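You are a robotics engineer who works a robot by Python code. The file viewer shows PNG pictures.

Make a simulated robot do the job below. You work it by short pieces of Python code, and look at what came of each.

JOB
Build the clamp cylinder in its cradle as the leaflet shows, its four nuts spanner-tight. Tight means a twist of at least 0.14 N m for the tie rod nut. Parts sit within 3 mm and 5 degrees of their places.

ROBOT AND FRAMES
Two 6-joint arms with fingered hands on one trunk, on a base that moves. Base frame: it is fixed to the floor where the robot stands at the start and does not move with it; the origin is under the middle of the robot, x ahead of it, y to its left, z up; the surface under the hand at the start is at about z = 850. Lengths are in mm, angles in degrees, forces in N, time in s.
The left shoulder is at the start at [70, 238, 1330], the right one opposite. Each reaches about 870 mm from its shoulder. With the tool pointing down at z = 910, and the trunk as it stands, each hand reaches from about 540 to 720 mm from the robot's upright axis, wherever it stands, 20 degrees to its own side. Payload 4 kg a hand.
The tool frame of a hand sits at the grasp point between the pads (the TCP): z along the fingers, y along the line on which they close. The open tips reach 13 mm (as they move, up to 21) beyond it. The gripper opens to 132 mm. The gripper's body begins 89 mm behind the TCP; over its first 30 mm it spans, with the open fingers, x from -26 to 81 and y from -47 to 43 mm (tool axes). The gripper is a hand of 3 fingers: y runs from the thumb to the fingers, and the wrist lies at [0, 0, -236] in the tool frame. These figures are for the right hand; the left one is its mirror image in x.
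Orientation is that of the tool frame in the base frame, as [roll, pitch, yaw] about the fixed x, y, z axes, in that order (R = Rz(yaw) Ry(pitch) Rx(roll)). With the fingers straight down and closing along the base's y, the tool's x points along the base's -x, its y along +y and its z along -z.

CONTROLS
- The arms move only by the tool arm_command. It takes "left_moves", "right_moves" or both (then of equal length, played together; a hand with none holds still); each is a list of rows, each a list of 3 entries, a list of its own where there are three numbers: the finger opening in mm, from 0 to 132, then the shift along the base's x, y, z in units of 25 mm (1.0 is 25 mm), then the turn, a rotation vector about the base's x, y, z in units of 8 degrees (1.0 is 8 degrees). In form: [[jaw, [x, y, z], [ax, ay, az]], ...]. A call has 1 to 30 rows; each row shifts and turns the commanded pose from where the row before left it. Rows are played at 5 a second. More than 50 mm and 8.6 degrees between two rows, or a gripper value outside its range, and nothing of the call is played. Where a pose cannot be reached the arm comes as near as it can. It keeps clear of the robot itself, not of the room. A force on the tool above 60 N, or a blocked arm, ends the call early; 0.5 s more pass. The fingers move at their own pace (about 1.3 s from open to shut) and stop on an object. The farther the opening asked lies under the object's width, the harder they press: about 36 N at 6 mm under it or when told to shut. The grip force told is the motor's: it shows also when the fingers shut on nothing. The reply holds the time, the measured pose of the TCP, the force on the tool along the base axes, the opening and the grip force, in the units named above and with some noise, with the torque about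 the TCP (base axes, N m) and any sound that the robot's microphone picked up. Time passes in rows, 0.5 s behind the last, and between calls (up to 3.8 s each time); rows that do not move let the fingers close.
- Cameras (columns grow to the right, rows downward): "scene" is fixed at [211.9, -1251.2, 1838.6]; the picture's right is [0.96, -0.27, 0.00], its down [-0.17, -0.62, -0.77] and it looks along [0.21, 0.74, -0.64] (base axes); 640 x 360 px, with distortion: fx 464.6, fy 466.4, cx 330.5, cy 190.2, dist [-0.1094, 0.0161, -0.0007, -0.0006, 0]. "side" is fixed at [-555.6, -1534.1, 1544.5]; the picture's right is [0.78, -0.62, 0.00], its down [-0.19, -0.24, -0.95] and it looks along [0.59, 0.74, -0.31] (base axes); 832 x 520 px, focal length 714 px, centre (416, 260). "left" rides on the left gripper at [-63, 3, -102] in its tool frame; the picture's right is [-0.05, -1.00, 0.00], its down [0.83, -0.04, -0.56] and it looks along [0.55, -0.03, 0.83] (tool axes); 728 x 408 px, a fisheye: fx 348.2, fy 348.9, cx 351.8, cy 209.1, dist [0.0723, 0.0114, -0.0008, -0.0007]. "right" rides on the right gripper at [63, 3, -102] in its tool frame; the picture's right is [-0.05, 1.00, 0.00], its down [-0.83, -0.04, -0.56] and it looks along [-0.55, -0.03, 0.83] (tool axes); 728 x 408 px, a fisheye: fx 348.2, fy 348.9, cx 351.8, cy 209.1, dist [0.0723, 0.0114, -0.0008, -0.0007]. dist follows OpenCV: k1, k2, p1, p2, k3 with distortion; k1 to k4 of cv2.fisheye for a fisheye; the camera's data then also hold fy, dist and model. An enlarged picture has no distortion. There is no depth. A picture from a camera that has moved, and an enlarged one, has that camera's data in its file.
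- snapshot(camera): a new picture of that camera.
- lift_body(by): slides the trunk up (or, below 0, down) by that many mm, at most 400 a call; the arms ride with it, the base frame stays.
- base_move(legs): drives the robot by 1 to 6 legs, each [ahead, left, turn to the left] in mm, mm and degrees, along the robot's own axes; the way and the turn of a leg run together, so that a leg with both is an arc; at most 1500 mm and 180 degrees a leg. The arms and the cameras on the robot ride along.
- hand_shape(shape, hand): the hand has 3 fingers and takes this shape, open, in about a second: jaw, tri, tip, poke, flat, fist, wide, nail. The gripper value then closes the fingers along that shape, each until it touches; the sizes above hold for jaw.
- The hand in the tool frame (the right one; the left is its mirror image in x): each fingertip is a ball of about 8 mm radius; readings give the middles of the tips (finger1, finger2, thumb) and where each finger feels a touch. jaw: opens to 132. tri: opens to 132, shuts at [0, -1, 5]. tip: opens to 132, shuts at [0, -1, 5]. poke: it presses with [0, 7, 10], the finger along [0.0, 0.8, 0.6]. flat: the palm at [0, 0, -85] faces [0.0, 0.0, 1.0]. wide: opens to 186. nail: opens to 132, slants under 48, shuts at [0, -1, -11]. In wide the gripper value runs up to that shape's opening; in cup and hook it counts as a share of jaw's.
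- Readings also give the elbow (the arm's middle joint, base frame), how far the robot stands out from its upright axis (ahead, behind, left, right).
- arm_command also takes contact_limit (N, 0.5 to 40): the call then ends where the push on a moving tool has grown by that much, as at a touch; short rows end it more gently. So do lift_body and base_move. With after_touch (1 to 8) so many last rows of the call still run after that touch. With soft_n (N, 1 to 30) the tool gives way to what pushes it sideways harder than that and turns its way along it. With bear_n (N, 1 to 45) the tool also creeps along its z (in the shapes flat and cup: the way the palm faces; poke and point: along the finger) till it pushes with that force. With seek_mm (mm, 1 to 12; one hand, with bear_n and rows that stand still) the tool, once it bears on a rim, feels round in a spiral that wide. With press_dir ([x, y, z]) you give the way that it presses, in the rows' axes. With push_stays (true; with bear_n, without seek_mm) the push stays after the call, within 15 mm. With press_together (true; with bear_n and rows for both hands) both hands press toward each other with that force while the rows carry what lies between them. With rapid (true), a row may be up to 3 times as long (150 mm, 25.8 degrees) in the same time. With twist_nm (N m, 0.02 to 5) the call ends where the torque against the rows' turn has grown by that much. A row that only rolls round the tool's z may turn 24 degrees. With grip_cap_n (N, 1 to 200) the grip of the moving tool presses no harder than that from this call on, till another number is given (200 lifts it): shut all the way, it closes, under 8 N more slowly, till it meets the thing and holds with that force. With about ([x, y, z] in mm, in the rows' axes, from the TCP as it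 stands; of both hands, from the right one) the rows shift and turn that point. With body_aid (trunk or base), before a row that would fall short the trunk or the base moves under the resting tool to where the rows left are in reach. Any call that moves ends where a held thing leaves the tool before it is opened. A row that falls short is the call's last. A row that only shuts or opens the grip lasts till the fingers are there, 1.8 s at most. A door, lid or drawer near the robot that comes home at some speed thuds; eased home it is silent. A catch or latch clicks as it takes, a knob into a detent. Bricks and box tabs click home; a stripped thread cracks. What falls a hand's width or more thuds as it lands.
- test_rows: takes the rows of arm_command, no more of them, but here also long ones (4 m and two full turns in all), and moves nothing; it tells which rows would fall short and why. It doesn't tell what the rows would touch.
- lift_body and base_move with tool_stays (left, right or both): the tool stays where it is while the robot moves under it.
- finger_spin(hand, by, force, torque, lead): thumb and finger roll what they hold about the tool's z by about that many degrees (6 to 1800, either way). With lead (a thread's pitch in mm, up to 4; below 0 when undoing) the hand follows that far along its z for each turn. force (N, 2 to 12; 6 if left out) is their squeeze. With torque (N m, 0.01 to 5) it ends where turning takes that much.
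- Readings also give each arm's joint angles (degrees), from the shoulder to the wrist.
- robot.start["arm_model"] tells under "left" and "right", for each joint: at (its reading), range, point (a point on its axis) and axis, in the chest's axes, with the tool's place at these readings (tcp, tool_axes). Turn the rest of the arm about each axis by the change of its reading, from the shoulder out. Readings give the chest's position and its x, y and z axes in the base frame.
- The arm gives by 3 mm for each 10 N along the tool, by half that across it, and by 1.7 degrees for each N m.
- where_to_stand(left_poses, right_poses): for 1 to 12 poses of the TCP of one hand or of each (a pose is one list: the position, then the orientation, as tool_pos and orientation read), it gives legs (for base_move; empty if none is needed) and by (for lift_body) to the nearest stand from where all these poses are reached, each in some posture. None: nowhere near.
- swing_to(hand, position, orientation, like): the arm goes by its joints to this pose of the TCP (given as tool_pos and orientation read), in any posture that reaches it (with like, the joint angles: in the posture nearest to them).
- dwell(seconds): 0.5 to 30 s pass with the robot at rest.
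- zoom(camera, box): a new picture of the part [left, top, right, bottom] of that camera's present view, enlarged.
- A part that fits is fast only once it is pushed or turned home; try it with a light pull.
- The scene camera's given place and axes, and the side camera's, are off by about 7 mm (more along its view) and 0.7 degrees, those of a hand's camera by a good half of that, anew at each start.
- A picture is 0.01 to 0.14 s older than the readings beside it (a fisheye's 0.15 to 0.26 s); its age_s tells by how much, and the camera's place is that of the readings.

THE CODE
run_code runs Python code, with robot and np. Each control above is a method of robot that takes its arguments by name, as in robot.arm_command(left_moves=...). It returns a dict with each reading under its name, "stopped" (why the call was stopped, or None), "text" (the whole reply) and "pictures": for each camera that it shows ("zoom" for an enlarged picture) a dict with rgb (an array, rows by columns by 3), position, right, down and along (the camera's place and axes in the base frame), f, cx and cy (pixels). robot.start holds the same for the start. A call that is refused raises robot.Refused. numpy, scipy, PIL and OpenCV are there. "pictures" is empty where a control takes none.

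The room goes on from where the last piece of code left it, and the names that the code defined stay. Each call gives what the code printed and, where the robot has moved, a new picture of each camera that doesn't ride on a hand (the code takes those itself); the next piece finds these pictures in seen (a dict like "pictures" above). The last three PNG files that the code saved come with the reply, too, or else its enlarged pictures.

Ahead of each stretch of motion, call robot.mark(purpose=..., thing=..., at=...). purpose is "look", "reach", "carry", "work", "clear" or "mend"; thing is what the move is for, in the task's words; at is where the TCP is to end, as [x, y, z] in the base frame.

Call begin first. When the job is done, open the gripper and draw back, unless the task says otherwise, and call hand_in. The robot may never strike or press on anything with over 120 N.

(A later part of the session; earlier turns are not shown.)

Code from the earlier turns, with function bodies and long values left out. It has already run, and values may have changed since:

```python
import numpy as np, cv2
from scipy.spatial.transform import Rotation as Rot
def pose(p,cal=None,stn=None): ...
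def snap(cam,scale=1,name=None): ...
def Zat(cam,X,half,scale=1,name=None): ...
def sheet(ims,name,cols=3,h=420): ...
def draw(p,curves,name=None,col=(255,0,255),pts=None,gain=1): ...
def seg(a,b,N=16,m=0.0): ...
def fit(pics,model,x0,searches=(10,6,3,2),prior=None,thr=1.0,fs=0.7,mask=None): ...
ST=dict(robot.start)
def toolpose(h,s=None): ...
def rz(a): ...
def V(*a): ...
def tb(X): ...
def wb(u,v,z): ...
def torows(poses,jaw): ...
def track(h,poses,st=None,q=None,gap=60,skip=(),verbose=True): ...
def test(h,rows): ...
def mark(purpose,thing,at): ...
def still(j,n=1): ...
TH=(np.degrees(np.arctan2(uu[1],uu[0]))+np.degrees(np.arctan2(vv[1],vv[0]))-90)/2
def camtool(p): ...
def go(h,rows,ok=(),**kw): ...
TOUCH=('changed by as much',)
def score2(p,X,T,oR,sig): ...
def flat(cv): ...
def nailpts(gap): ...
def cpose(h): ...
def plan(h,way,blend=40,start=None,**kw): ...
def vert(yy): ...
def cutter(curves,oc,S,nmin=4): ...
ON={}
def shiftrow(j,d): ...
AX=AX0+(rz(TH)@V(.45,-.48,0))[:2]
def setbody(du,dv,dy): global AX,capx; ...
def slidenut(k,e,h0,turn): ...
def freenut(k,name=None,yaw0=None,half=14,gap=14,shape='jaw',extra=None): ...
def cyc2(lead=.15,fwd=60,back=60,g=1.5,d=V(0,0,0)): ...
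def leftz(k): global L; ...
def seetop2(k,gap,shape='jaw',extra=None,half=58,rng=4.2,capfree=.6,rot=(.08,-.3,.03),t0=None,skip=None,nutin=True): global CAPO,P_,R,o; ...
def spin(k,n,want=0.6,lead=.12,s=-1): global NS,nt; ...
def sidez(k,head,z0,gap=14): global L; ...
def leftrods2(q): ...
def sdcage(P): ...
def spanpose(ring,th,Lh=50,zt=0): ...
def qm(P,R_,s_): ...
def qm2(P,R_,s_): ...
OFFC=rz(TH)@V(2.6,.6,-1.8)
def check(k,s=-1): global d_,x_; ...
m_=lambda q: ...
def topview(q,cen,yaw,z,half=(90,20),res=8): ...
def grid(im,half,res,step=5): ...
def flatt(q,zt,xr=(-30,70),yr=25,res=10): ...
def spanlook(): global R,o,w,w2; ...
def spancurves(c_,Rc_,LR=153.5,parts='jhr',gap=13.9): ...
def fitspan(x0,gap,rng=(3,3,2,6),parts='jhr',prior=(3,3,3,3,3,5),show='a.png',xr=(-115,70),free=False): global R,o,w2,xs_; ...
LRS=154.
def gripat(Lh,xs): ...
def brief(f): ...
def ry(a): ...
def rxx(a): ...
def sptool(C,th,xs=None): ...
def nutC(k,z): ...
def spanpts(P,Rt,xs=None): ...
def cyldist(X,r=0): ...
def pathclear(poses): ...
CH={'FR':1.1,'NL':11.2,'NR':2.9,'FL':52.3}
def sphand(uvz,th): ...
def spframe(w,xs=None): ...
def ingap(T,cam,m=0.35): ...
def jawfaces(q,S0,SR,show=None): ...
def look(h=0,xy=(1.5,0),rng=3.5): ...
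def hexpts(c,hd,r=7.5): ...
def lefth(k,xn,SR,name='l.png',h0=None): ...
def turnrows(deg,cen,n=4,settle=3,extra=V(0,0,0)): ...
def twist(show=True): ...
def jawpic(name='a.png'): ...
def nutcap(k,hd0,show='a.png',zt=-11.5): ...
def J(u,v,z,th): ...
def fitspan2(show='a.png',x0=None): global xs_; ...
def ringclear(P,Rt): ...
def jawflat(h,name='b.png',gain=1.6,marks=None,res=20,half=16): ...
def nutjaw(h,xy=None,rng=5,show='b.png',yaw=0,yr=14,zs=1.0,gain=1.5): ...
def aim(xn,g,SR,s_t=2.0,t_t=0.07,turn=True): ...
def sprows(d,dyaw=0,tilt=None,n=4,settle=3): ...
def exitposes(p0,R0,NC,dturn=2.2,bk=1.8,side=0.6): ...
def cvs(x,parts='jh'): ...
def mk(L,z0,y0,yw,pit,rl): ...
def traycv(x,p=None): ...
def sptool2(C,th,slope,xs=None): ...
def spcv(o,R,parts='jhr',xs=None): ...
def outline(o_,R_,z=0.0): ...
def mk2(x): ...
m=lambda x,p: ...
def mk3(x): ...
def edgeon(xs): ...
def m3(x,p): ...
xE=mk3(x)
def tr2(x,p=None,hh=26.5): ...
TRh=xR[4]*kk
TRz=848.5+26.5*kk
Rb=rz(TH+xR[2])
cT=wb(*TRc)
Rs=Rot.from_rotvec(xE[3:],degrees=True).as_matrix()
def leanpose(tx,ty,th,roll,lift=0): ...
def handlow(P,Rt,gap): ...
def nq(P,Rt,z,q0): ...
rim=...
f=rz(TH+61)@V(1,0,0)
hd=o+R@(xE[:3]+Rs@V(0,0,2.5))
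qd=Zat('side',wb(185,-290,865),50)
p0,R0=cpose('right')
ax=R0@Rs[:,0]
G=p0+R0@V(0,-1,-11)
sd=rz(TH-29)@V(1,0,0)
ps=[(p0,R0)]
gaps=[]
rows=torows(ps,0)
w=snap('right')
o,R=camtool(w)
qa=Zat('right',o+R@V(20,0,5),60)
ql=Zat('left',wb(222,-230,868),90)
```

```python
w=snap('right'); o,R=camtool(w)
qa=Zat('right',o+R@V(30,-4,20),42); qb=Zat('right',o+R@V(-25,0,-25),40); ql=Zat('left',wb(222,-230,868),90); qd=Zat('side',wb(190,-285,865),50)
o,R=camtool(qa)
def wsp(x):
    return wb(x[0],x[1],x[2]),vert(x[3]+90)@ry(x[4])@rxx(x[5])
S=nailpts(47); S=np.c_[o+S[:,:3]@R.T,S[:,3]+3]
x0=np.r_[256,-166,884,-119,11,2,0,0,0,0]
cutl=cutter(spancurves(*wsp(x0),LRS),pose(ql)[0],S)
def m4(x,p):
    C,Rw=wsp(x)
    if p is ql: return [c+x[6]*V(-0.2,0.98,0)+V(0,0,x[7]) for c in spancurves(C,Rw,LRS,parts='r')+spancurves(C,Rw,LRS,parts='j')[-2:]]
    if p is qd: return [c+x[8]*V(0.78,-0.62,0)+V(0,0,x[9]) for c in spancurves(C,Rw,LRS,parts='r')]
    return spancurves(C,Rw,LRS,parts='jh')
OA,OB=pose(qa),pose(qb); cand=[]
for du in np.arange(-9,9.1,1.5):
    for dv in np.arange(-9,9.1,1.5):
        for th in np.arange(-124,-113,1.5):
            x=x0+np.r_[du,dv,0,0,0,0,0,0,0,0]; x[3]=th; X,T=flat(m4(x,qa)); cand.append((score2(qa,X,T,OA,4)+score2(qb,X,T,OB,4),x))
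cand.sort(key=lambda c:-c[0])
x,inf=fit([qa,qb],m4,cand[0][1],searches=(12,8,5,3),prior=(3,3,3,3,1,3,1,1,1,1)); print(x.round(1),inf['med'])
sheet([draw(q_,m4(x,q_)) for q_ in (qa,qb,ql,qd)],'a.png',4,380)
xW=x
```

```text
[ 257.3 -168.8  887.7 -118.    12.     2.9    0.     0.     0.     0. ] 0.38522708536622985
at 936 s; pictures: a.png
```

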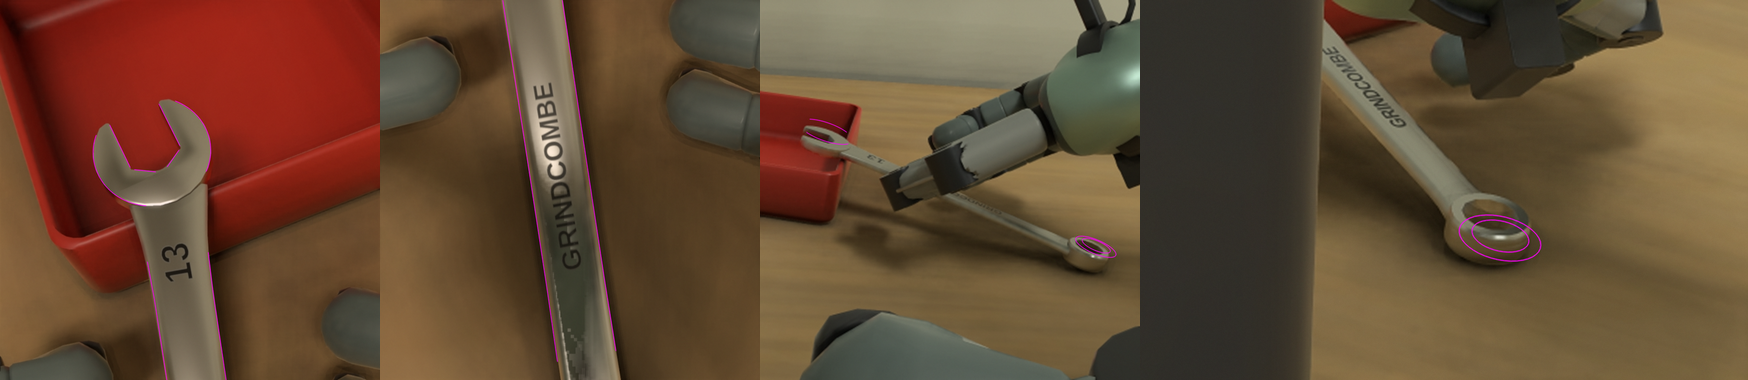

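```python
C,Rw=wsp(np.r_[257.3,-168.8,887.0,-118,11.3,2.5])
XG=V(55,-4.2,-13.5)
pG=C-Rw@XG; p0,R0=cpose('right')
poses=plan('right',[(pG*0.6+p0*0.4+V(0,0,6),Rot.from_matrix(R0).__mul__(Rot.from_rotvec((Rot.from_matrix(R0).inv()*Rot.from_matrix(Rw)).as_rotvec()*0.55)).as_matrix()),(pG,Rw)],blend=8,v=10,w=4.5,acc=0.3)
print(len(poses),tb(pG)); qa=track('right',poses,skip=('cage','tray','table'))
print([round(handlow(P,Rt,46)) for P,Rt in poses])
rows=torows(poses,[46,46,46,46,46,44,30]); test('right',rows)
mark('reach','spanner',pG)
r=go('right',rows+still(30,3))
xs_=np.r_[XG,0,0,0]; fitspan2('a.png'); print(ST['right_fingertips'])
```

```text
14 [ 236.42 -215.75  862.82]
  13 rows; q min [ -6.  30.  38.  40. -56.  18.] max [ 20.  34.  61. 108.  -6.  75.] end [ 20.  32.  38.  40. -56.  67.] margin 36.3 max step 19.4 clear (127, 'nuts/finger')
[14, 14, 15, 15, 16, 17, 18, 18, 17, 16, 14, 13, 13, 12]
  test: every row is in reach
right fingertips at the last pose, as now bent (base frame): [[675.0, -320.0, 874.0], [669.0, -343.0, 868.0], [611.0, -315.0, 874.0]]
t=939.4 right tb=[ 235.96 -217.03  861.5 ] pos=[642.3, -322.9, 861.5] ori=[-177.9, -11.4, 74.5] F=[0.5, -0.5, -0.1] T=[-0.03, 0.03, 0.0] gap=29.7 grip=0.1 q=[ 18.  32.  42.  40. -57.  68.]
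   stopped: None | left_mean force: [0.04, 0.23, 0.13] | right_mean force: [-0.07, -0.1, -0.01] | right joints allow a turn about the tool's z of: [100.0, -240.0]
  spanner in tool [ 54.64  -7.09 -14.23  -0.22   0.15  -1.53] med 0.98
[[12.1, 21.2, -12.4], [-12.1, 20.2, -12.4], [0.2, -22.9, -13.1]]
at 939 s; pictures: scene, side, a.png
```

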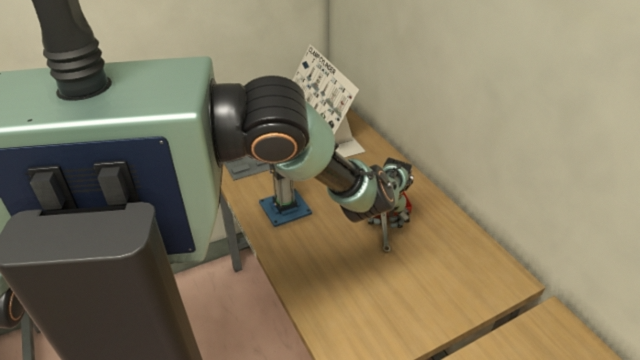

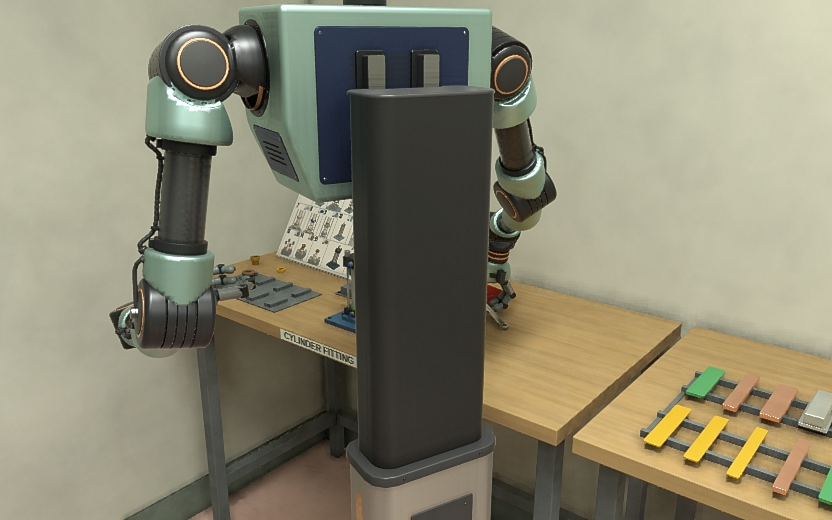

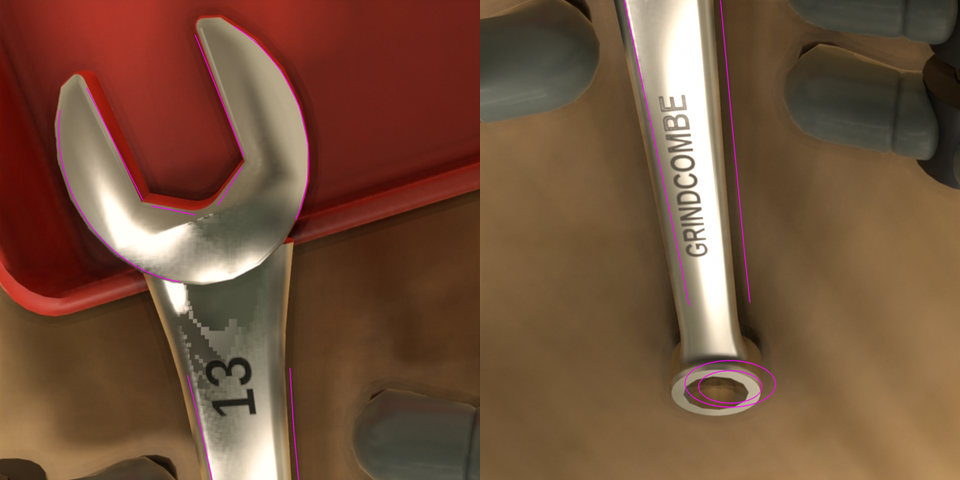

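```python
def fitspan3(show='a.png',x0=None,ys=(-5.1,-4.5,-3.9),zs=(-13.8,-12.6),pits=np.arange(-6,4.1,1.0),yws=np.arange(-4,3.1,0.7),roll=0):
    global xs_
    x0=xs_ if x0 is None else x0
    w=snap('right'); o,R=camtool(w)
    qa=Zat('right',o+R@V(44,0,-11),30); qb=Zat('right',o+R@V(-60,0,-11),48)
    o,R=camtool(qa); S=nailpts(ST['right_finger_gap']); S=np.c_[o+S[:,:3]@R.T,S[:,3]+1.5]; oc=pose(qa)[0]
    def cvs(x):
        Rs=Rot.from_rotvec(x[3:6],degrees=True).as_matrix()
        return spancurves(o+R@x[:3],R@Rs,LRS,parts='jhr')
    cut=cutter(cvs(x0),oc,S); m=lambda x,p:cut(cvs(x))
    OA,OB=pose(qa),pose(qb); cand=[]
    for pit in pits:
        for yw in yws:
            for dz in zs:
              for y in ys:
                x=np.r_[x0[0],y+x0[0]*np.radians(yw),dz-x0[0]*np.radians(pit),roll,pit,yw]
                X,T=flat(m(x,None)); cand.append((score2(qa,X,T,OA,3)+score2(qb,X,T,OB,3),x))
    cand.sort(key=lambda c:-c[0]); best=None
    for sc,x in cand[:5]:
        x,inf=fit([qa,qb],m,x,searches=(8,5,4,3),prior=(2,2,2,2,2,3))
        X,T=flat(m(x,None)); sc=score2(qa,X,T,OA,1.5)+score2(qb,X,T,OB,1.5)
        if best is None or sc>best[0]: best=(sc,x,inf['med'])
    xs_=best[1]; Rs=Rot.from_rotvec(xs_[3:],degrees=True).as_matrix()
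    print('  spanner in tool',xs_.round(2),'med %.2f'%best[2],'handle middle at the pinch',(xs_[:3]+Rs@V(-xs_[0],2.7,2.5)).round(1))
    if show: sheet([draw(qa,m(xs_,0)),draw(qb,m(xs_,0))],show,2,480)
fitspan3(ys=(-8,-7.2,-6.4),zs=(-17,-15.5,-14,-12.5),pits=np.arange(-3,2.1,1),yws=np.arange(-1.4,1.5,0.7))
```

```text
spanner in tool [ 55.04  -7.17 -14.6    0.97  -0.31  -0.29] med 0.73 handle middle at the pinch [  0.   -4.2 -12.4]
at 939 s; pictures: a.png
```

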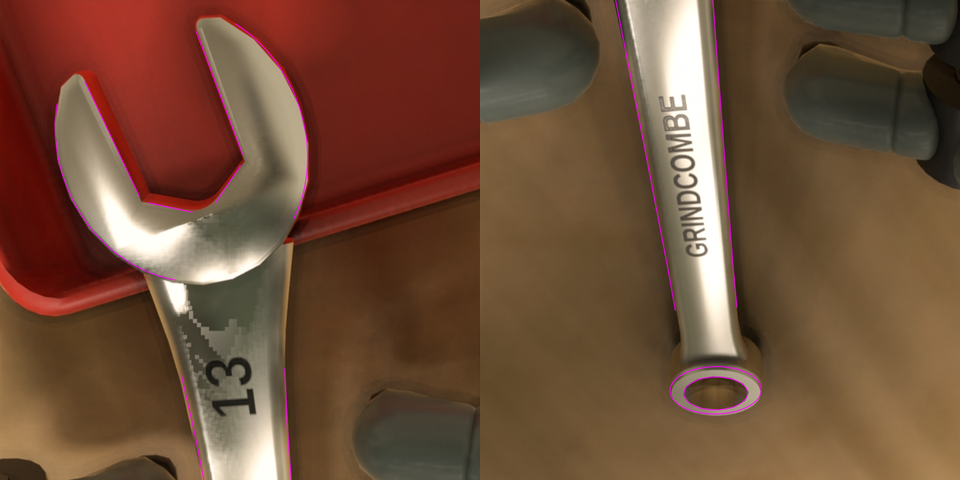

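```python
o,R=toolpose('right'); d=R@V(0,-1.5,-0.6)
r=go('right',[shiftrow(20,d*0.5),shiftrow(20,d*0.5)]+still(20,3))
fitspan3(ys=(-6.4,-5.6,-4.8,-4),zs=(-15.5,-14,-12.5),pits=np.arange(-2,1.1,1),yws=np.arange(-1.4,1.5,0.7)); print(ST['right_fingertips'])
```

```text
t=941.7 right tb=[ 235.18 -214.09  863.  ] pos=[640.9, -320.2, 863.0] ori=[-177.9, -11.4, 74.5] F=[-0.8, -0.1, -0.7] T=[0.0, 0.01, 0.01] gap=19.4 grip=0.0 q=[ 18.  32.  42.  40. -57.  69.]
   stopped: None | left_mean force: [0.04, -0.33, -0.02] | right_mean force: [0.16, 0.02, 0.26] | right joints allow a turn about the tool's z of: [100.0, -240.0]
  spanner in tool [ 54.62  -6.22 -14.31   0.83  -0.35  -0.29] med 0.74 handle middle at the pinch [  0.   -3.3 -12.1]
[[10.8, 17.8, -10.2], [-11.9, 18.2, -11.3], [0.4, -18.7, -10.3]]
at 942 s; pictures: scene, side, a.png
```

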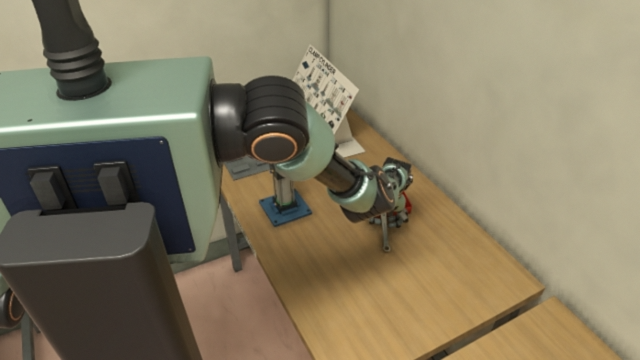

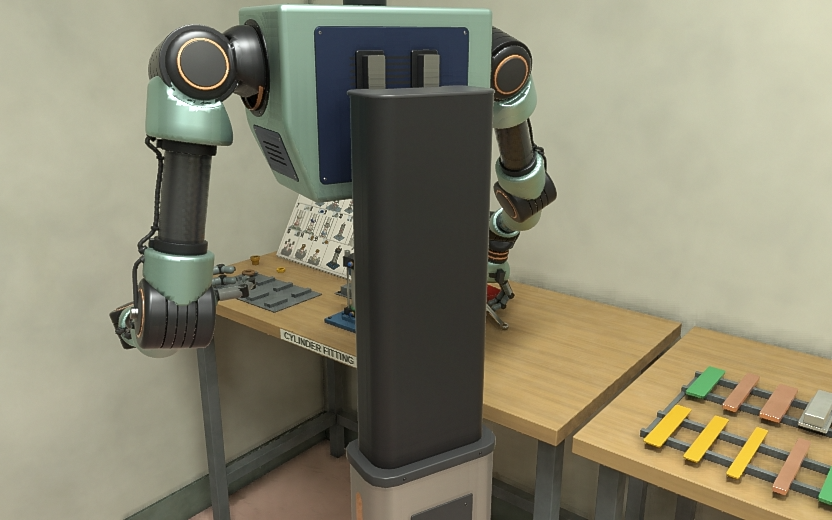

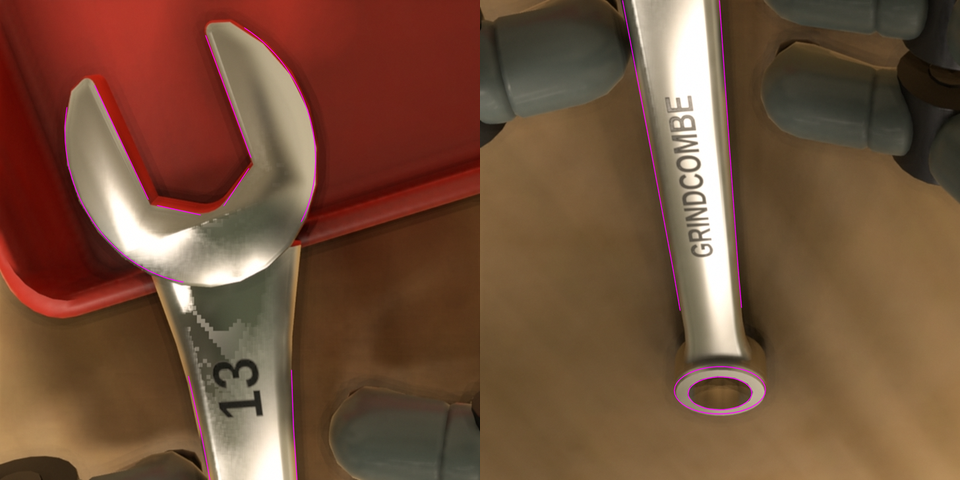

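```python
o,R=toolpose('right'); d=R@V(0,-0.9,-0.9)
r=go('right',[shiftrow(20,d*0.6),shiftrow(20,d*0.4)]+still(20,1)+still(0,3),grip_cap_n=10)
fitspan3(ys=(-5.6,-4.8,-4),zs=(-15.5,-14,-12.5),pits=np.arange(-2,2.1,1),yws=np.arange(-1.4,1.5,0.7)); print(ST['right_fingertips'],ST['right_touch'])
```

```text
t=943.4 right tb=[ 233.25 -215.4   863.2 ] pos=[639.3, -321.9, 863.2] ori=[-177.9, -11.4, 74.4] F=[-0.1, 0.0, 0.3] T=[-0.01, 0.0, 0.02] gap=10.6 grip=9.8 q=[ 17.  32.  43.  40. -57.  69.]
   stopped: None | left_mean force: [-0.08, 0.01, 0.1] | right_mean force: [0.16, 0.0, -0.04] | right_touch: [[11.8, 6.4, -10.9], [-11.9, 6.0, -11.8], [-0.4, -7.8, -12.5]] | right joints allow a turn about the tool's z of: [100.0, -240.0]
  spanner in tool [ 55.15  -4.57 -13.8    2.88  -0.21  -0.2 ] med 0.91 handle middle at the pinch [  0.   -1.8 -11.4]
[[12.1, 12.0, -11.4], [-12.2, 11.5, -11.5], [0.4, -13.9, -13.2]] [[11.8, 6.4, -10.9], [-11.9, 6.0, -11.8], [-0.4, -7.8, -12.5]]
at 943 s; pictures: scene, side, a.png
```

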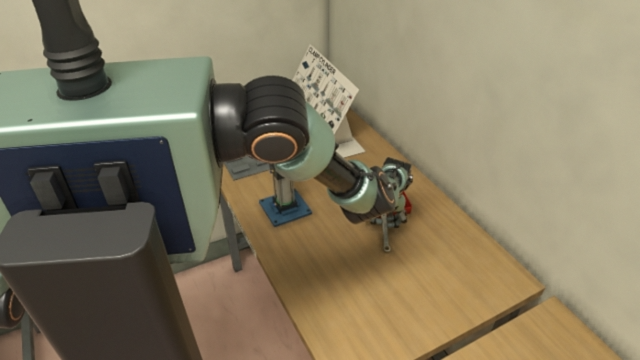

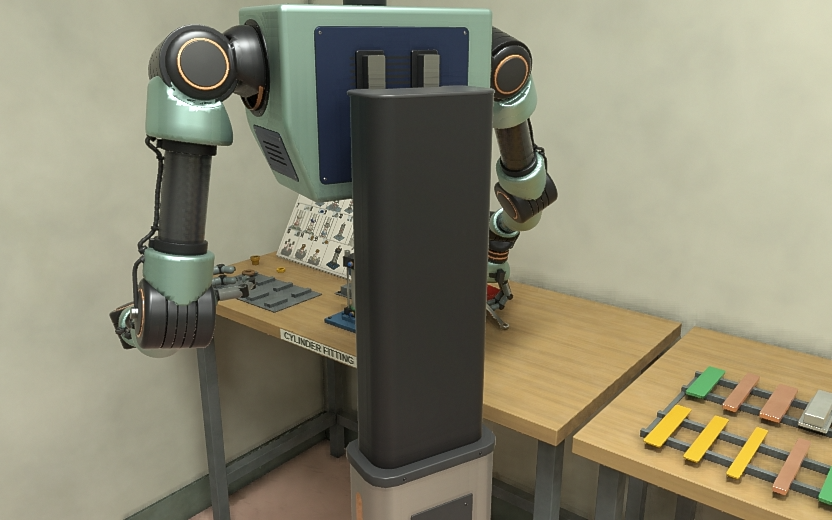

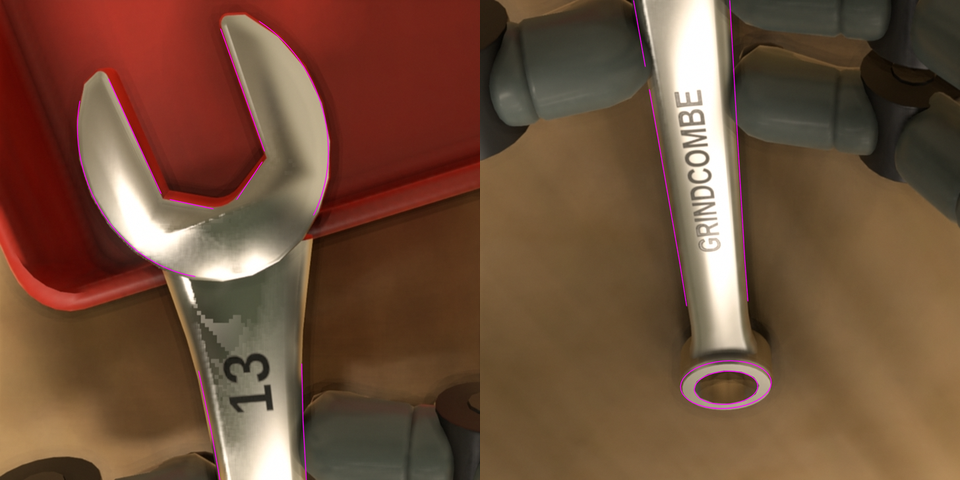

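```python
xs_=np.r_[55.15,-4.6,-13.8,2.0,0,-0.2]
BODY=np.array([0.1,-1.5,-1.5]); setbody(*BODY)
OFFS=OFFC+V(0,0,-1.5)
p0,R0=cpose('right')
k='NR'; th0=CH[k]-1.5-16.5-60; cN=tb(nutC(k,1039)); print(cN)
pH,RH=sptool(nutC(k,ON[k]+5+7)+OFFS,th0)
way=[(p0+V(0,0,22),R0),J(150,-140,985,-105),J(5,-60,1064,-80),J(cN[0]+0.5,cN[1]-4,1060,th0),(pH,RH)]
poses=plan('right',way,blend=30,v=26,w=6); print(len(poses)); pathclear(poses); _=track('right',poses,skip=('cage','tray','table'))
mark('carry','spanner',pH)
r=go('right',torows(poses,0)+still(0,3))
print(ST['right_fingertips'])
fitspan3('a.png',roll=1.5)
xn,g,SR=nutjaw(6,(0,0),rng=4.5,zs=1.5,yr=25)
q=Zat('left',V(AX[0],AX[1],1035),40,name='l.png')
```

```text
[ -21.91  -22.48 1039.  ]
17
  spanner [199 199 198 183 169 159 151 134 110  85  61  41  30  24  16   8   6] 
  fingers [173 175 178 171 163 160 153 140 127 117 105  92  76  62  40  25  18]
  16 rows; q min [  11.    4.   40.    2. -109.   54.] max [ 21.  33.  93.  39. -56.  79.] end [  21.    4.   86.    2. -106.   54.] margin 5.8 max step 8.1 clear (45, 'prod/finger')
t=948.1 right tb=[  -1.38  -76.2  1034.1 ] pos=[380.1, -236.8, 1034.1] ori=[178.3, 0.4, 117.4] F=[0.0, -1.8, -0.8] T=[0.01, 0.02, 0.0] gap=9.5 grip=9.9 q=[  21.    4.   88.    2. -107.   54.]
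   stopped: None | left_mean force: [0.11, 0.21, 0.08] | right_mean force: [0.0, -0.07, -0.74] | right_touch: [[11.8, 6.4, -10.9], [-12.1, 6.0, -11.0], [-0.2, -8.0, -11.7]] | right joints allow a turn about the tool's z of: [110.0, -220.0]
[[12.1, 12.0, -11.4], [-12.2, 11.5, -11.5], [0.2, -14.6, -12.3]]
  spanner in tool [ 55.25  -4.53 -15.69  -1.57   1.4    0.  ] med 1.04 handle middle at the pinch [  0.1  -1.7 -11.9]
  nut: along/across jaws 0.44 1.86 yaw -3.2 under jaws 9.7 tilt [-0.8 -3.3] med 0.36
at 948 s; pictures: scene, side, a.png, b.png, l.png
```

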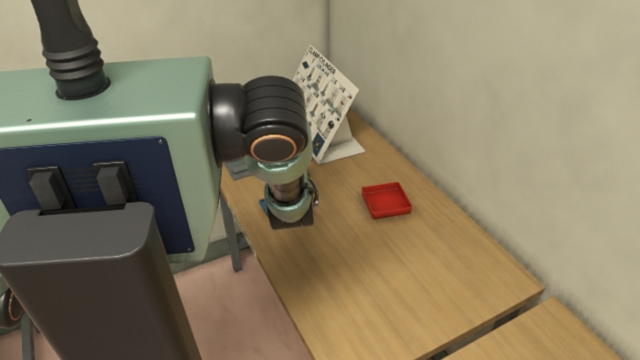

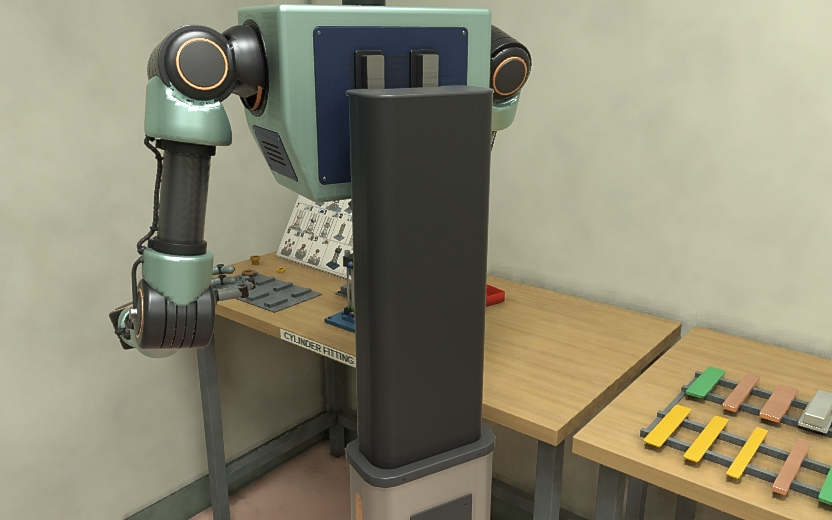

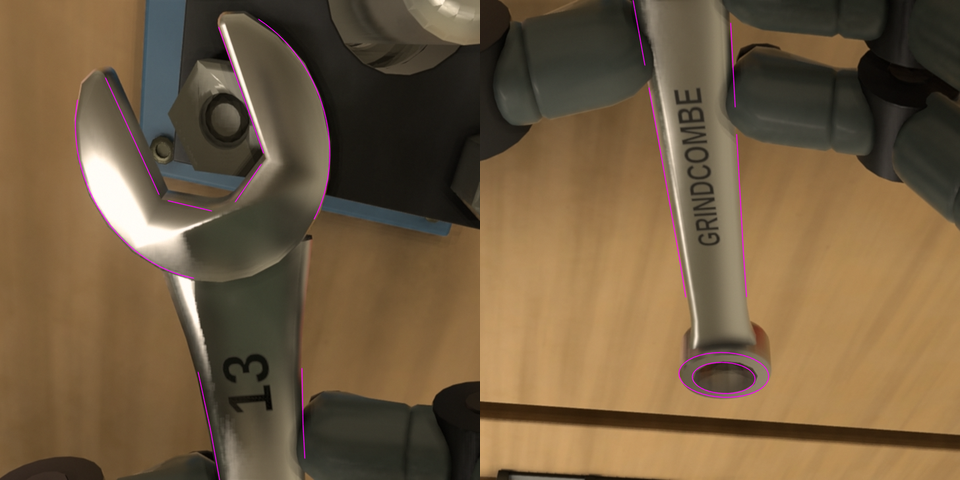

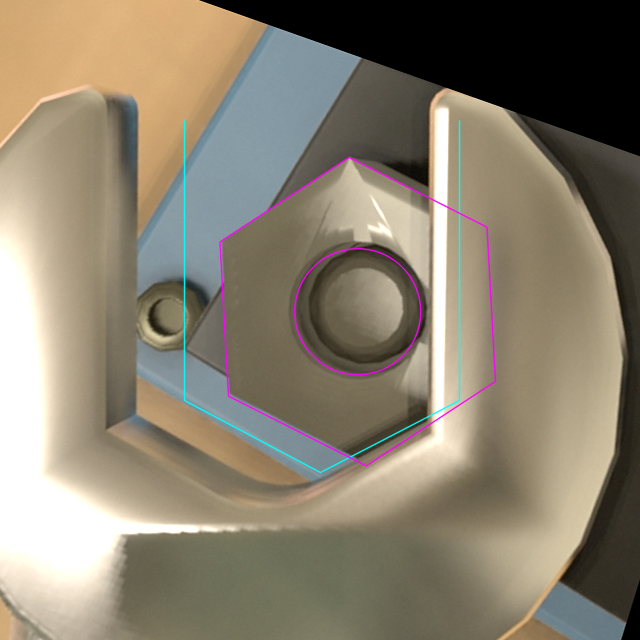

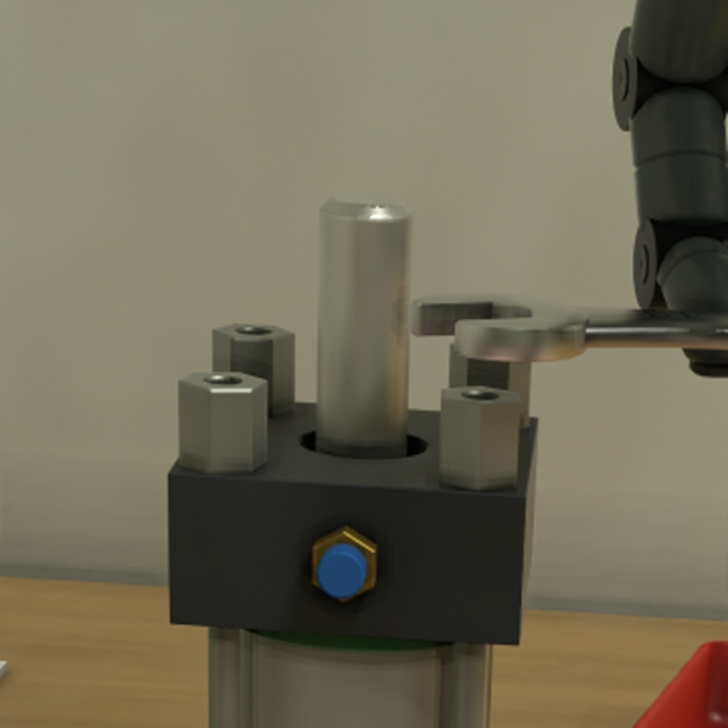

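```python
xs_[3]=0.0
xn,g,SR=nutjaw(9.5,(1,1.3),rng=1.5,zs=1.0,yr=3,yaw=-3,show=None)
d,dy,tilt=aim(xn,g,SR); print(d,dy,tilt)
mark('reach','tie rod nut',cpose('right')[0]+d+V(0,0,-15))
r=go('right',sprows(d*0.85+V(0,0,-7.6),dy,tilt,n=5),ok=TOUCH)
fitspan3(None,pits=np.arange(-2,4.1,1),yws=np.arange(-1.4,1.5,0.7)); xs_[3]=0
xn,g,SR=nutjaw(1.5,(1.8,-0.5),rng=3.6,yr=5)
q=Zat('left',V(AX[0],AX[1],1035),40,name='l.png')
```

```text
nut: along/across jaws 0.40 2.00 yaw -3.2 under jaws 9.7 tilt [-0.8 -1.8] med 0.37
[2.58 0.26 0.  ] 3.1729251162322205 [-1.55  1.2   0.  ]
t=949.7 right tb=[   5.08  -75.69 1027.3 ] pos=[386.3, -234.9, 1027.3] ori=[179.8, 1.0, 120.5] F=[-0.6, 0.3, -1.0] T=[0.02, -0.01, 0.01] gap=9.5 grip=9.5 q=[  22.    5.   84.    4. -107.   50.]
   stopped: None | left_mean force: [-0.1, -0.05, -0.19] | right_mean force: [0.02, -0.28, -0.5] | right_touch: [[12.2, 5.7, -11.3], [-11.1, 6.5, -11.5], [0.1, -8.0, -12.3]] | right joints allow a turn about the tool's z of: [120.0, -220.0]
  spanner in tool [ 55.31  -4.55 -15.69  -1.59   1.42  -0.01] med 0.98 handle middle at the pinch [  0.1  -1.8 -11.9]
  nut: along/across jaws 2.91 -1.24 yaw 0.2 under jaws 2.4 tilt [-0.4 -0.3] med 0.23
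at 950 s; pictures: scene, side, b.png, l.png
```

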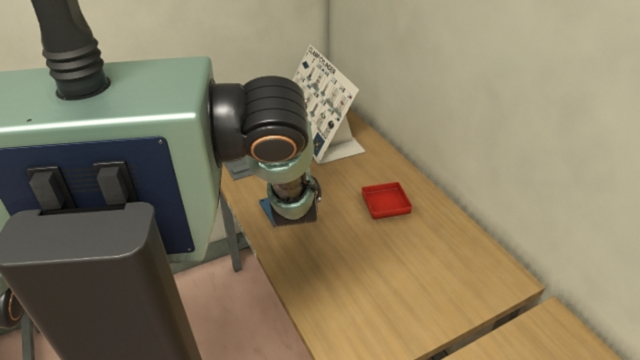

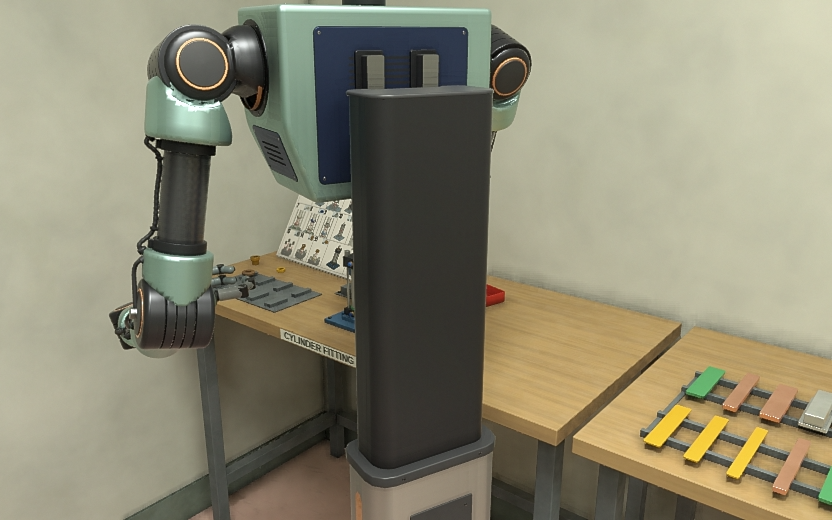

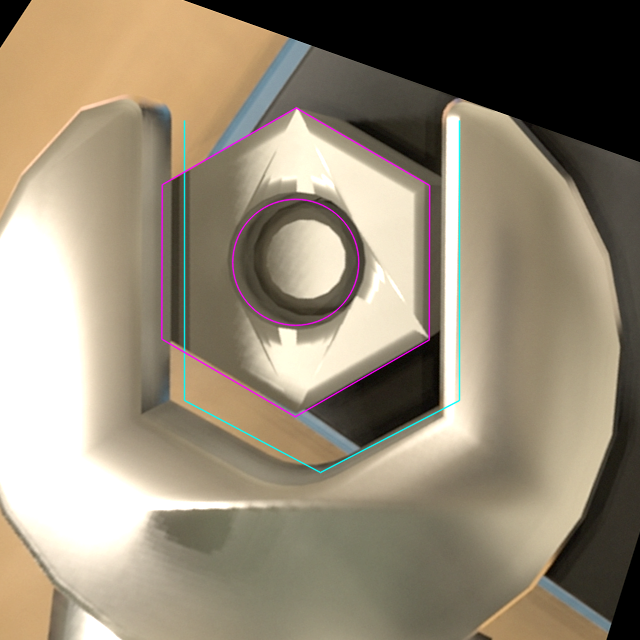

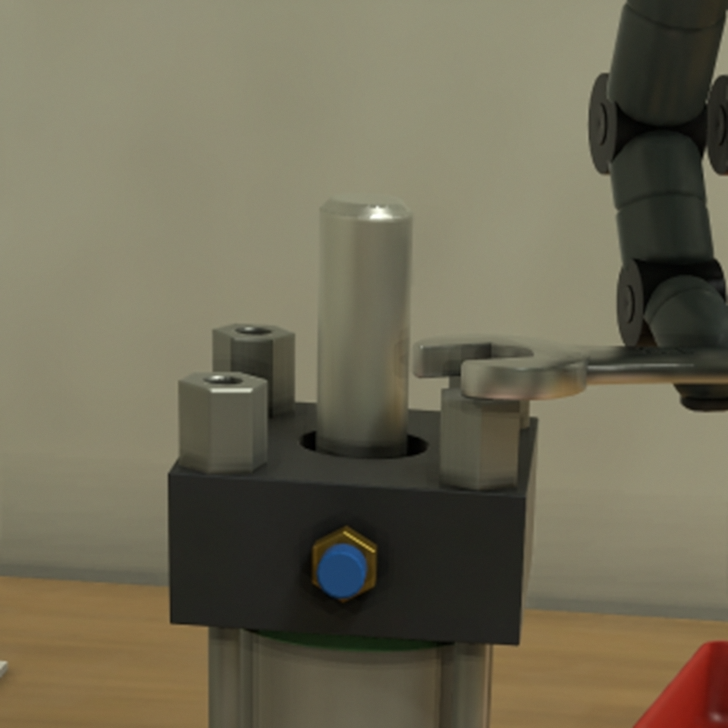

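```python
d,dy,tilt=aim(xn,g,SR,s_t=2.3,turn=False); print(d)
r=go('right',sprows(d*0.65+V(0,0,-1.5),n=3),ok=TOUCH)
fitspan3(None,pits=np.arange(0,3.1,1),yws=np.arange(-0.7,0.8,0.7)); xs_[3]=0
xn,g,SR=nutjaw(0.8,(2.2,-0.8),rng=2.1,yr=3)
```

```text
[-1.34 -0.54  0.  ]
t=951.0 right tb=[   4.47  -73.4  1024.5 ] pos=[385.2, -232.8, 1024.5] ori=[179.8, 1.0, 120.5] F=[0.1, 0.3, 0.2] T=[0.01, 0.0, 0.0] gap=9.5 grip=10.7 q=[  22.    5.   84.    4. -106.   50.]
   stopped: None | left_mean force: [0.0, 0.0, 0.23] | right_mean force: [-0.16, 0.25, -0.62] | right_touch: [[12.5, 6.0, -12.1], [-11.2, 5.3, -11.2], [-0.5, -7.7, -11.7]] | right joints allow a turn about the tool's z of: [120.0, -220.0]
  spanner in tool [ 55.18  -4.5  -17.39  -1.19   2.98   0.02] med 0.89 handle middle at the pinch [  0.2  -1.7 -12.1]
  nut: along/across jaws 1.37 -0.92 yaw 0.1 under jaws 0.9 tilt [-2.  -0.2] med 0.28
at 951 s; pictures: scene, side, b.png
```

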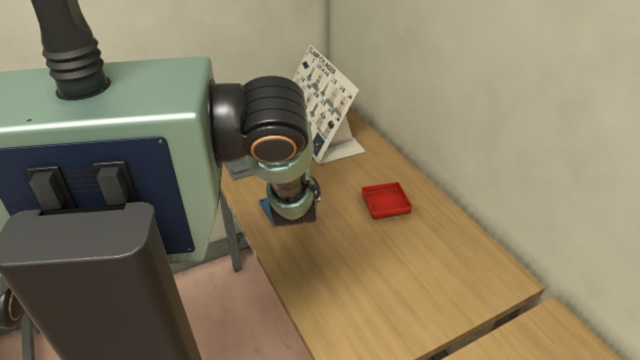

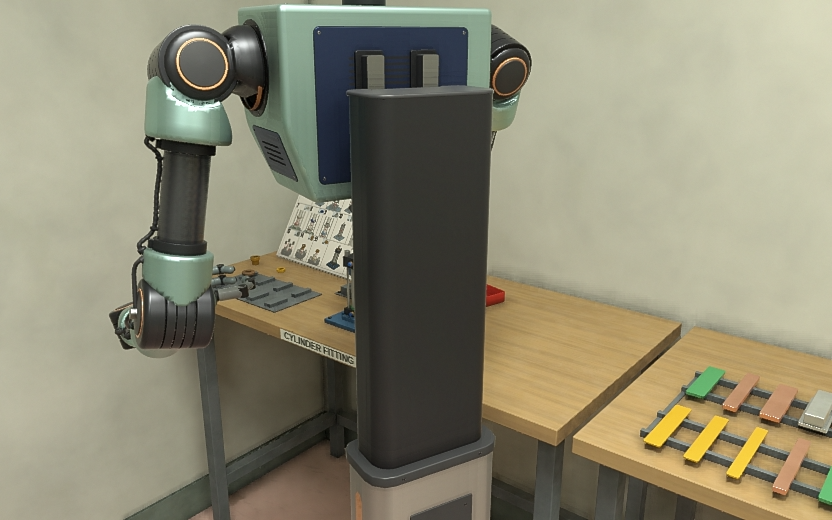

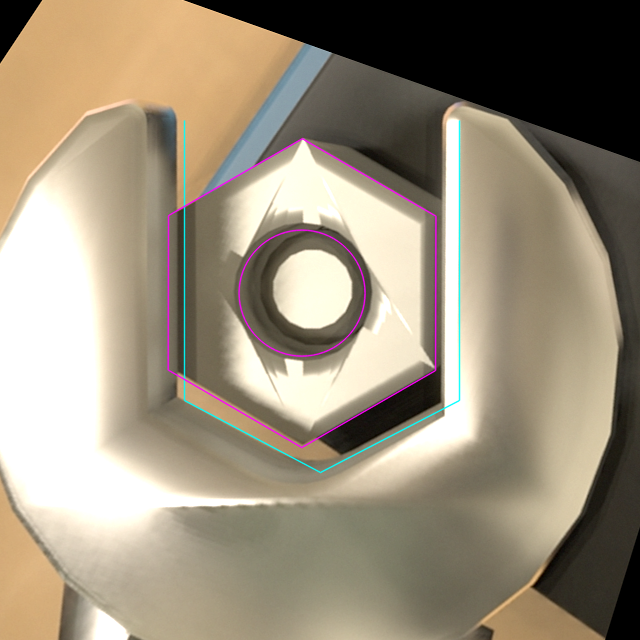

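```python
d,dy,tilt=aim(xn,g,SR,s_t=1.6,turn=False); print(d)
r=go('right',sprows(d*0.85+V(0,0,0.0),n=3),ok=TOUCH,grip_cap_n=15)
print(ST['right_fingertips'])
fitspan3(None,pits=np.arange(-2,5.1,1),yws=np.arange(-1.4,1.5,0.7)); xs_[3]=0
xn,g,SR=nutjaw(0.8,(1.6,-0.6),rng=2.1,yr=3)
```

```text
[-0.51 -0.88  0.  ]
t=952.3 right tb=[   2.9   -73.98 1024.  ] pos=[383.8, -233.7, 1024.0] ori=[179.8, 1.0, 120.5] F=[-0.1, -0.6, -0.2] T=[0.01, 0.0, -0.01] gap=9.4 grip=15.2 q=[  22.    5.   84.    4. -106.   50.]
   stopped: None | left_mean force: [-0.19, 0.21, 0.2] | right_mean force: [0.17, -0.26, -0.28] | right_touch: [[10.9, 5.3, -11.7], [-11.4, 6.5, -11.9], [-0.2, -7.9, -11.5]] | right joints allow a turn about the tool's z of: [120.0, -220.0]
[[12.1, 12.0, -11.4], [-12.1, 10.9, -12.1], [0.2, -13.6, -11.8]]
  spanner in tool [ 55.33  -3.87 -17.35  -1.9    2.47   0.61] med 0.94 handle middle at the pinch [  0.1  -1.6 -12.6]
  nut: along/across jaws 1.59 -0.61 yaw -0.5 under jaws 1.0 tilt [-1.5 -0.2] med 0.32
at 952 s; pictures: scene, side, b.png
```

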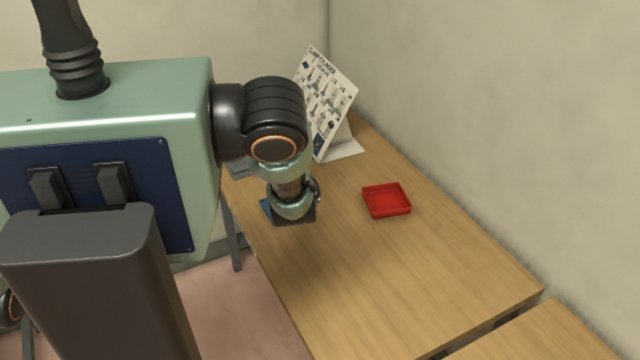

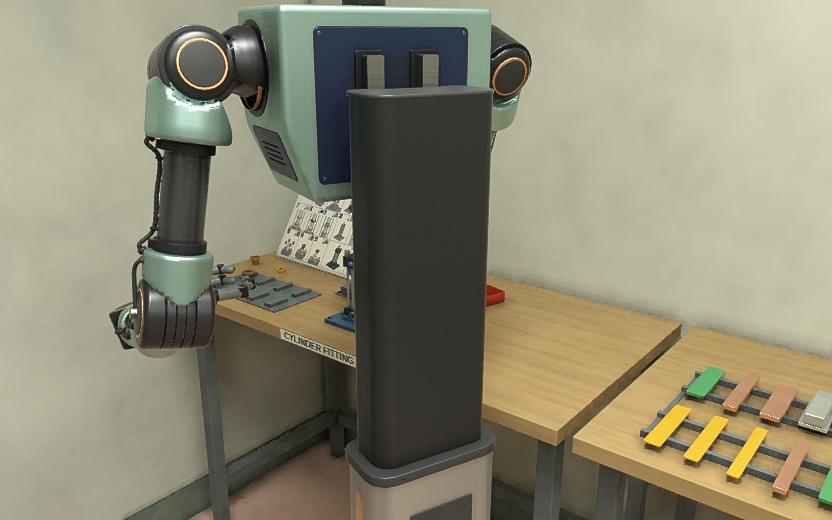

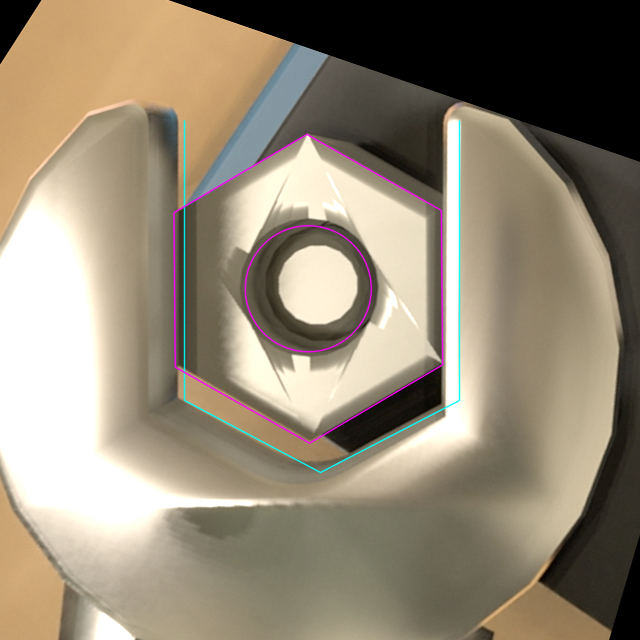

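```python
d,dy,tilt=aim(xn,g,SR,s_t=1.6,turn=False); d=d*0.85
rows=[shiftrow(0,d*0.6),shiftrow(0,d*0.4+V(0,0,-0.5)),shiftrow(0,V(0,0,-1.0)),shiftrow(0,V(0,0,-0.8))]+still(0,2)
r=go('right',rows,ok=TOUCH)
fitspan3(None,pits=np.arange(0,7.1,1),yws=np.arange(-1.4,1.5,0.7)); xs_[3]=0
xn,g,SR=nutjaw(-1,(1.6,-0.4),rng=1.5,yr=3)
```

```text
t=953.6 right tb=[   2.99  -76.35 1023.  ] pos=[384.4, -236.0, 1023.0] ori=[179.8, 1.0, 120.5] F=[0.1, 0.2, -0.9] T=[0.01, 0.03, 0.0] gap=9.1 grip=14.7 q=[  21.    5.   84.    4. -106.   50.]
   stopped: None | left_mean force: [0.25, 0.19, -0.1] | right_mean force: [-0.55, -0.18, -0.59] | right_touch: [[12.2, 5.9, -10.7], [-10.7, 6.7, -11.9], [-0.9, -8.0, -12.3]] | right joints allow a turn about the tool's z of: [120.0, -220.0]
  spanner in tool [ 55.38  -3.67 -15.63  -2.24   0.85   0.84] med 0.91 handle middle at the pinch [  0.   -1.7 -12.4]
  nut: along/across jaws 2.09 -0.04 yaw -0.7 under jaws -2.3 tilt [ 0.2 -0.2] med 0.27
at 954 s; pictures: scene, side, b.png
```

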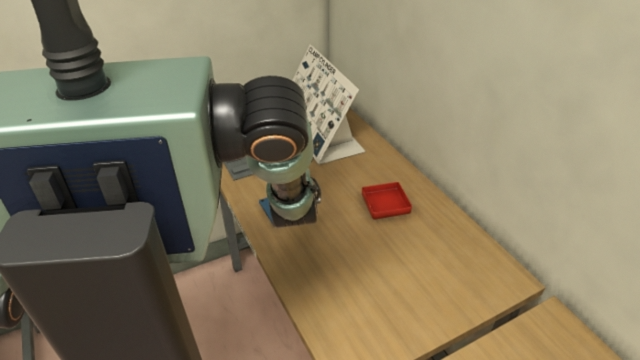

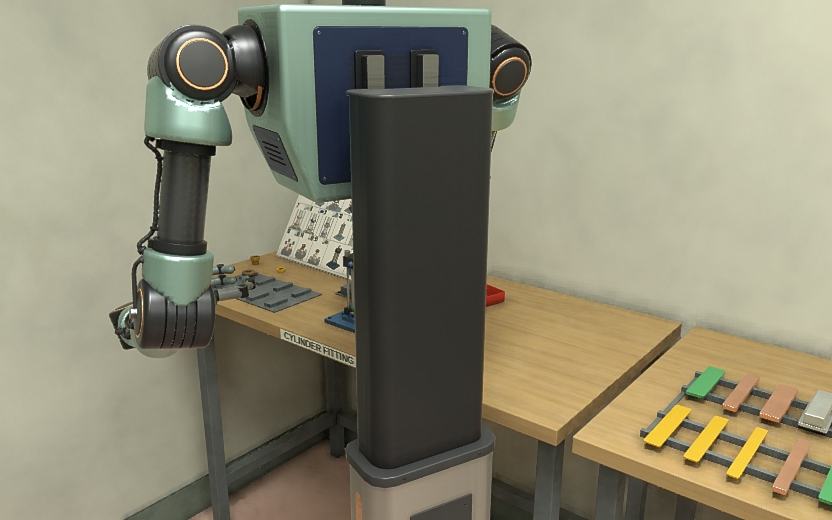

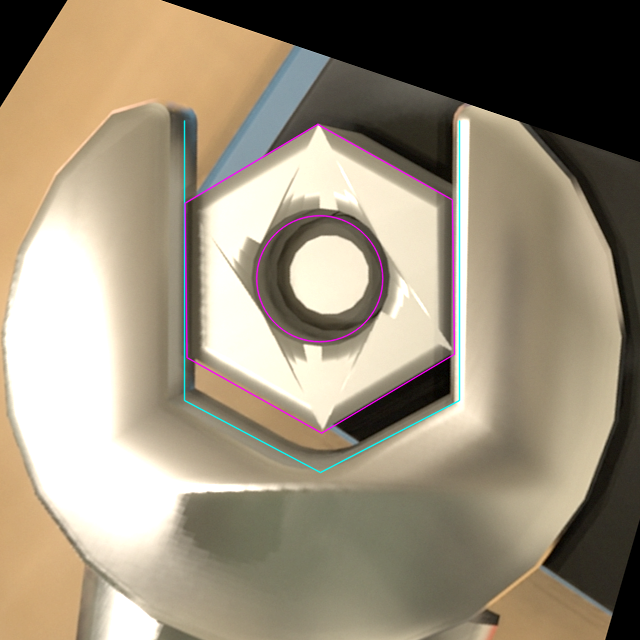

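```python
NC=V(57.4,-4.4,-14)
r=go('right',[shiftrow(0,V(0,0,-z)) for z in (1.0,1.4,1.0)],ok=TOUCH,contact_limit=2.5)
mark('work','tie rod nut',cpose('right')[0]+(lambda c:c-rz(-60)@c)(toolpose('right')[1]@NC))
r=go('right',turnrows(-18,NC*V(0.95,1,1),n=8,settle=3),ok=TOUCH+('torque','twist'),twist_nm=0.2,grip_cap_n=16)
twist(); NC=V(57.4,-5.5,-14); nutcap('NR',-8,zt=-14); q=Zat('left',V(AX[0],AX[1],1030),40,name='l.png')
```

```text
t=954.5 right tb=[   1.79  -73.93 1019.9 ] pos=[382.7, -233.9, 1019.9] ori=[179.8, 1.0, 120.5] F=[0.2, -0.8, -1.2] T=[0.02, -0.01, 0.0] gap=8.5 grip=14.5 q=[  22.    5.   84.    4. -106.   50.]
   stopped: None | right_touch: [[12.1, 6.6, -11.1], [-11.0, 6.1, -11.9], [-0.5, -8.7, -11.5]] | right joints allow a turn about the tool's z of: [120.0, -220.0]
t=956.8 right tb=[ -15.51  -79.42 1020.6 ] pos=[367.0, -243.0, 1020.6] ori=[179.9, 1.2, 102.4] F=[0.4, 1.1, -0.6] T=[0.02, 0.01, 0.0] gap=8.2 grip=15.6 q=[  20.    3.   86.    2. -107.   69.]
   stopped: None | left_mean force: [-0.19, -0.29, 0.18] | right_mean force: [0.32, 0.99, -1.0] | right_touch: [[11.5, 6.1, -11.7], [-12.0, 6.2, -11.5], [0.2, -7.7, -12.0]] | right joints allow a turn about the tool's z of: [100.0, -240.0]
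  twist 0.034 (couple 0.000, sideways 0.52 N, along 0.92 N, z -1.00) heading -90.1 [[11.7, 12.7, -9.9], [-11.9, 10.8, -11.3], [0.2, -13.6, -11.8]]
  nut heading -12.4 cap yaw -0.2 (edges 8.6 9.1) -> against cap -12.2; nut in tool [ 57.9  -4.1 -16. ] med 1.28 0.05
at 957 s; pictures: scene, side, a.png, l.png
```

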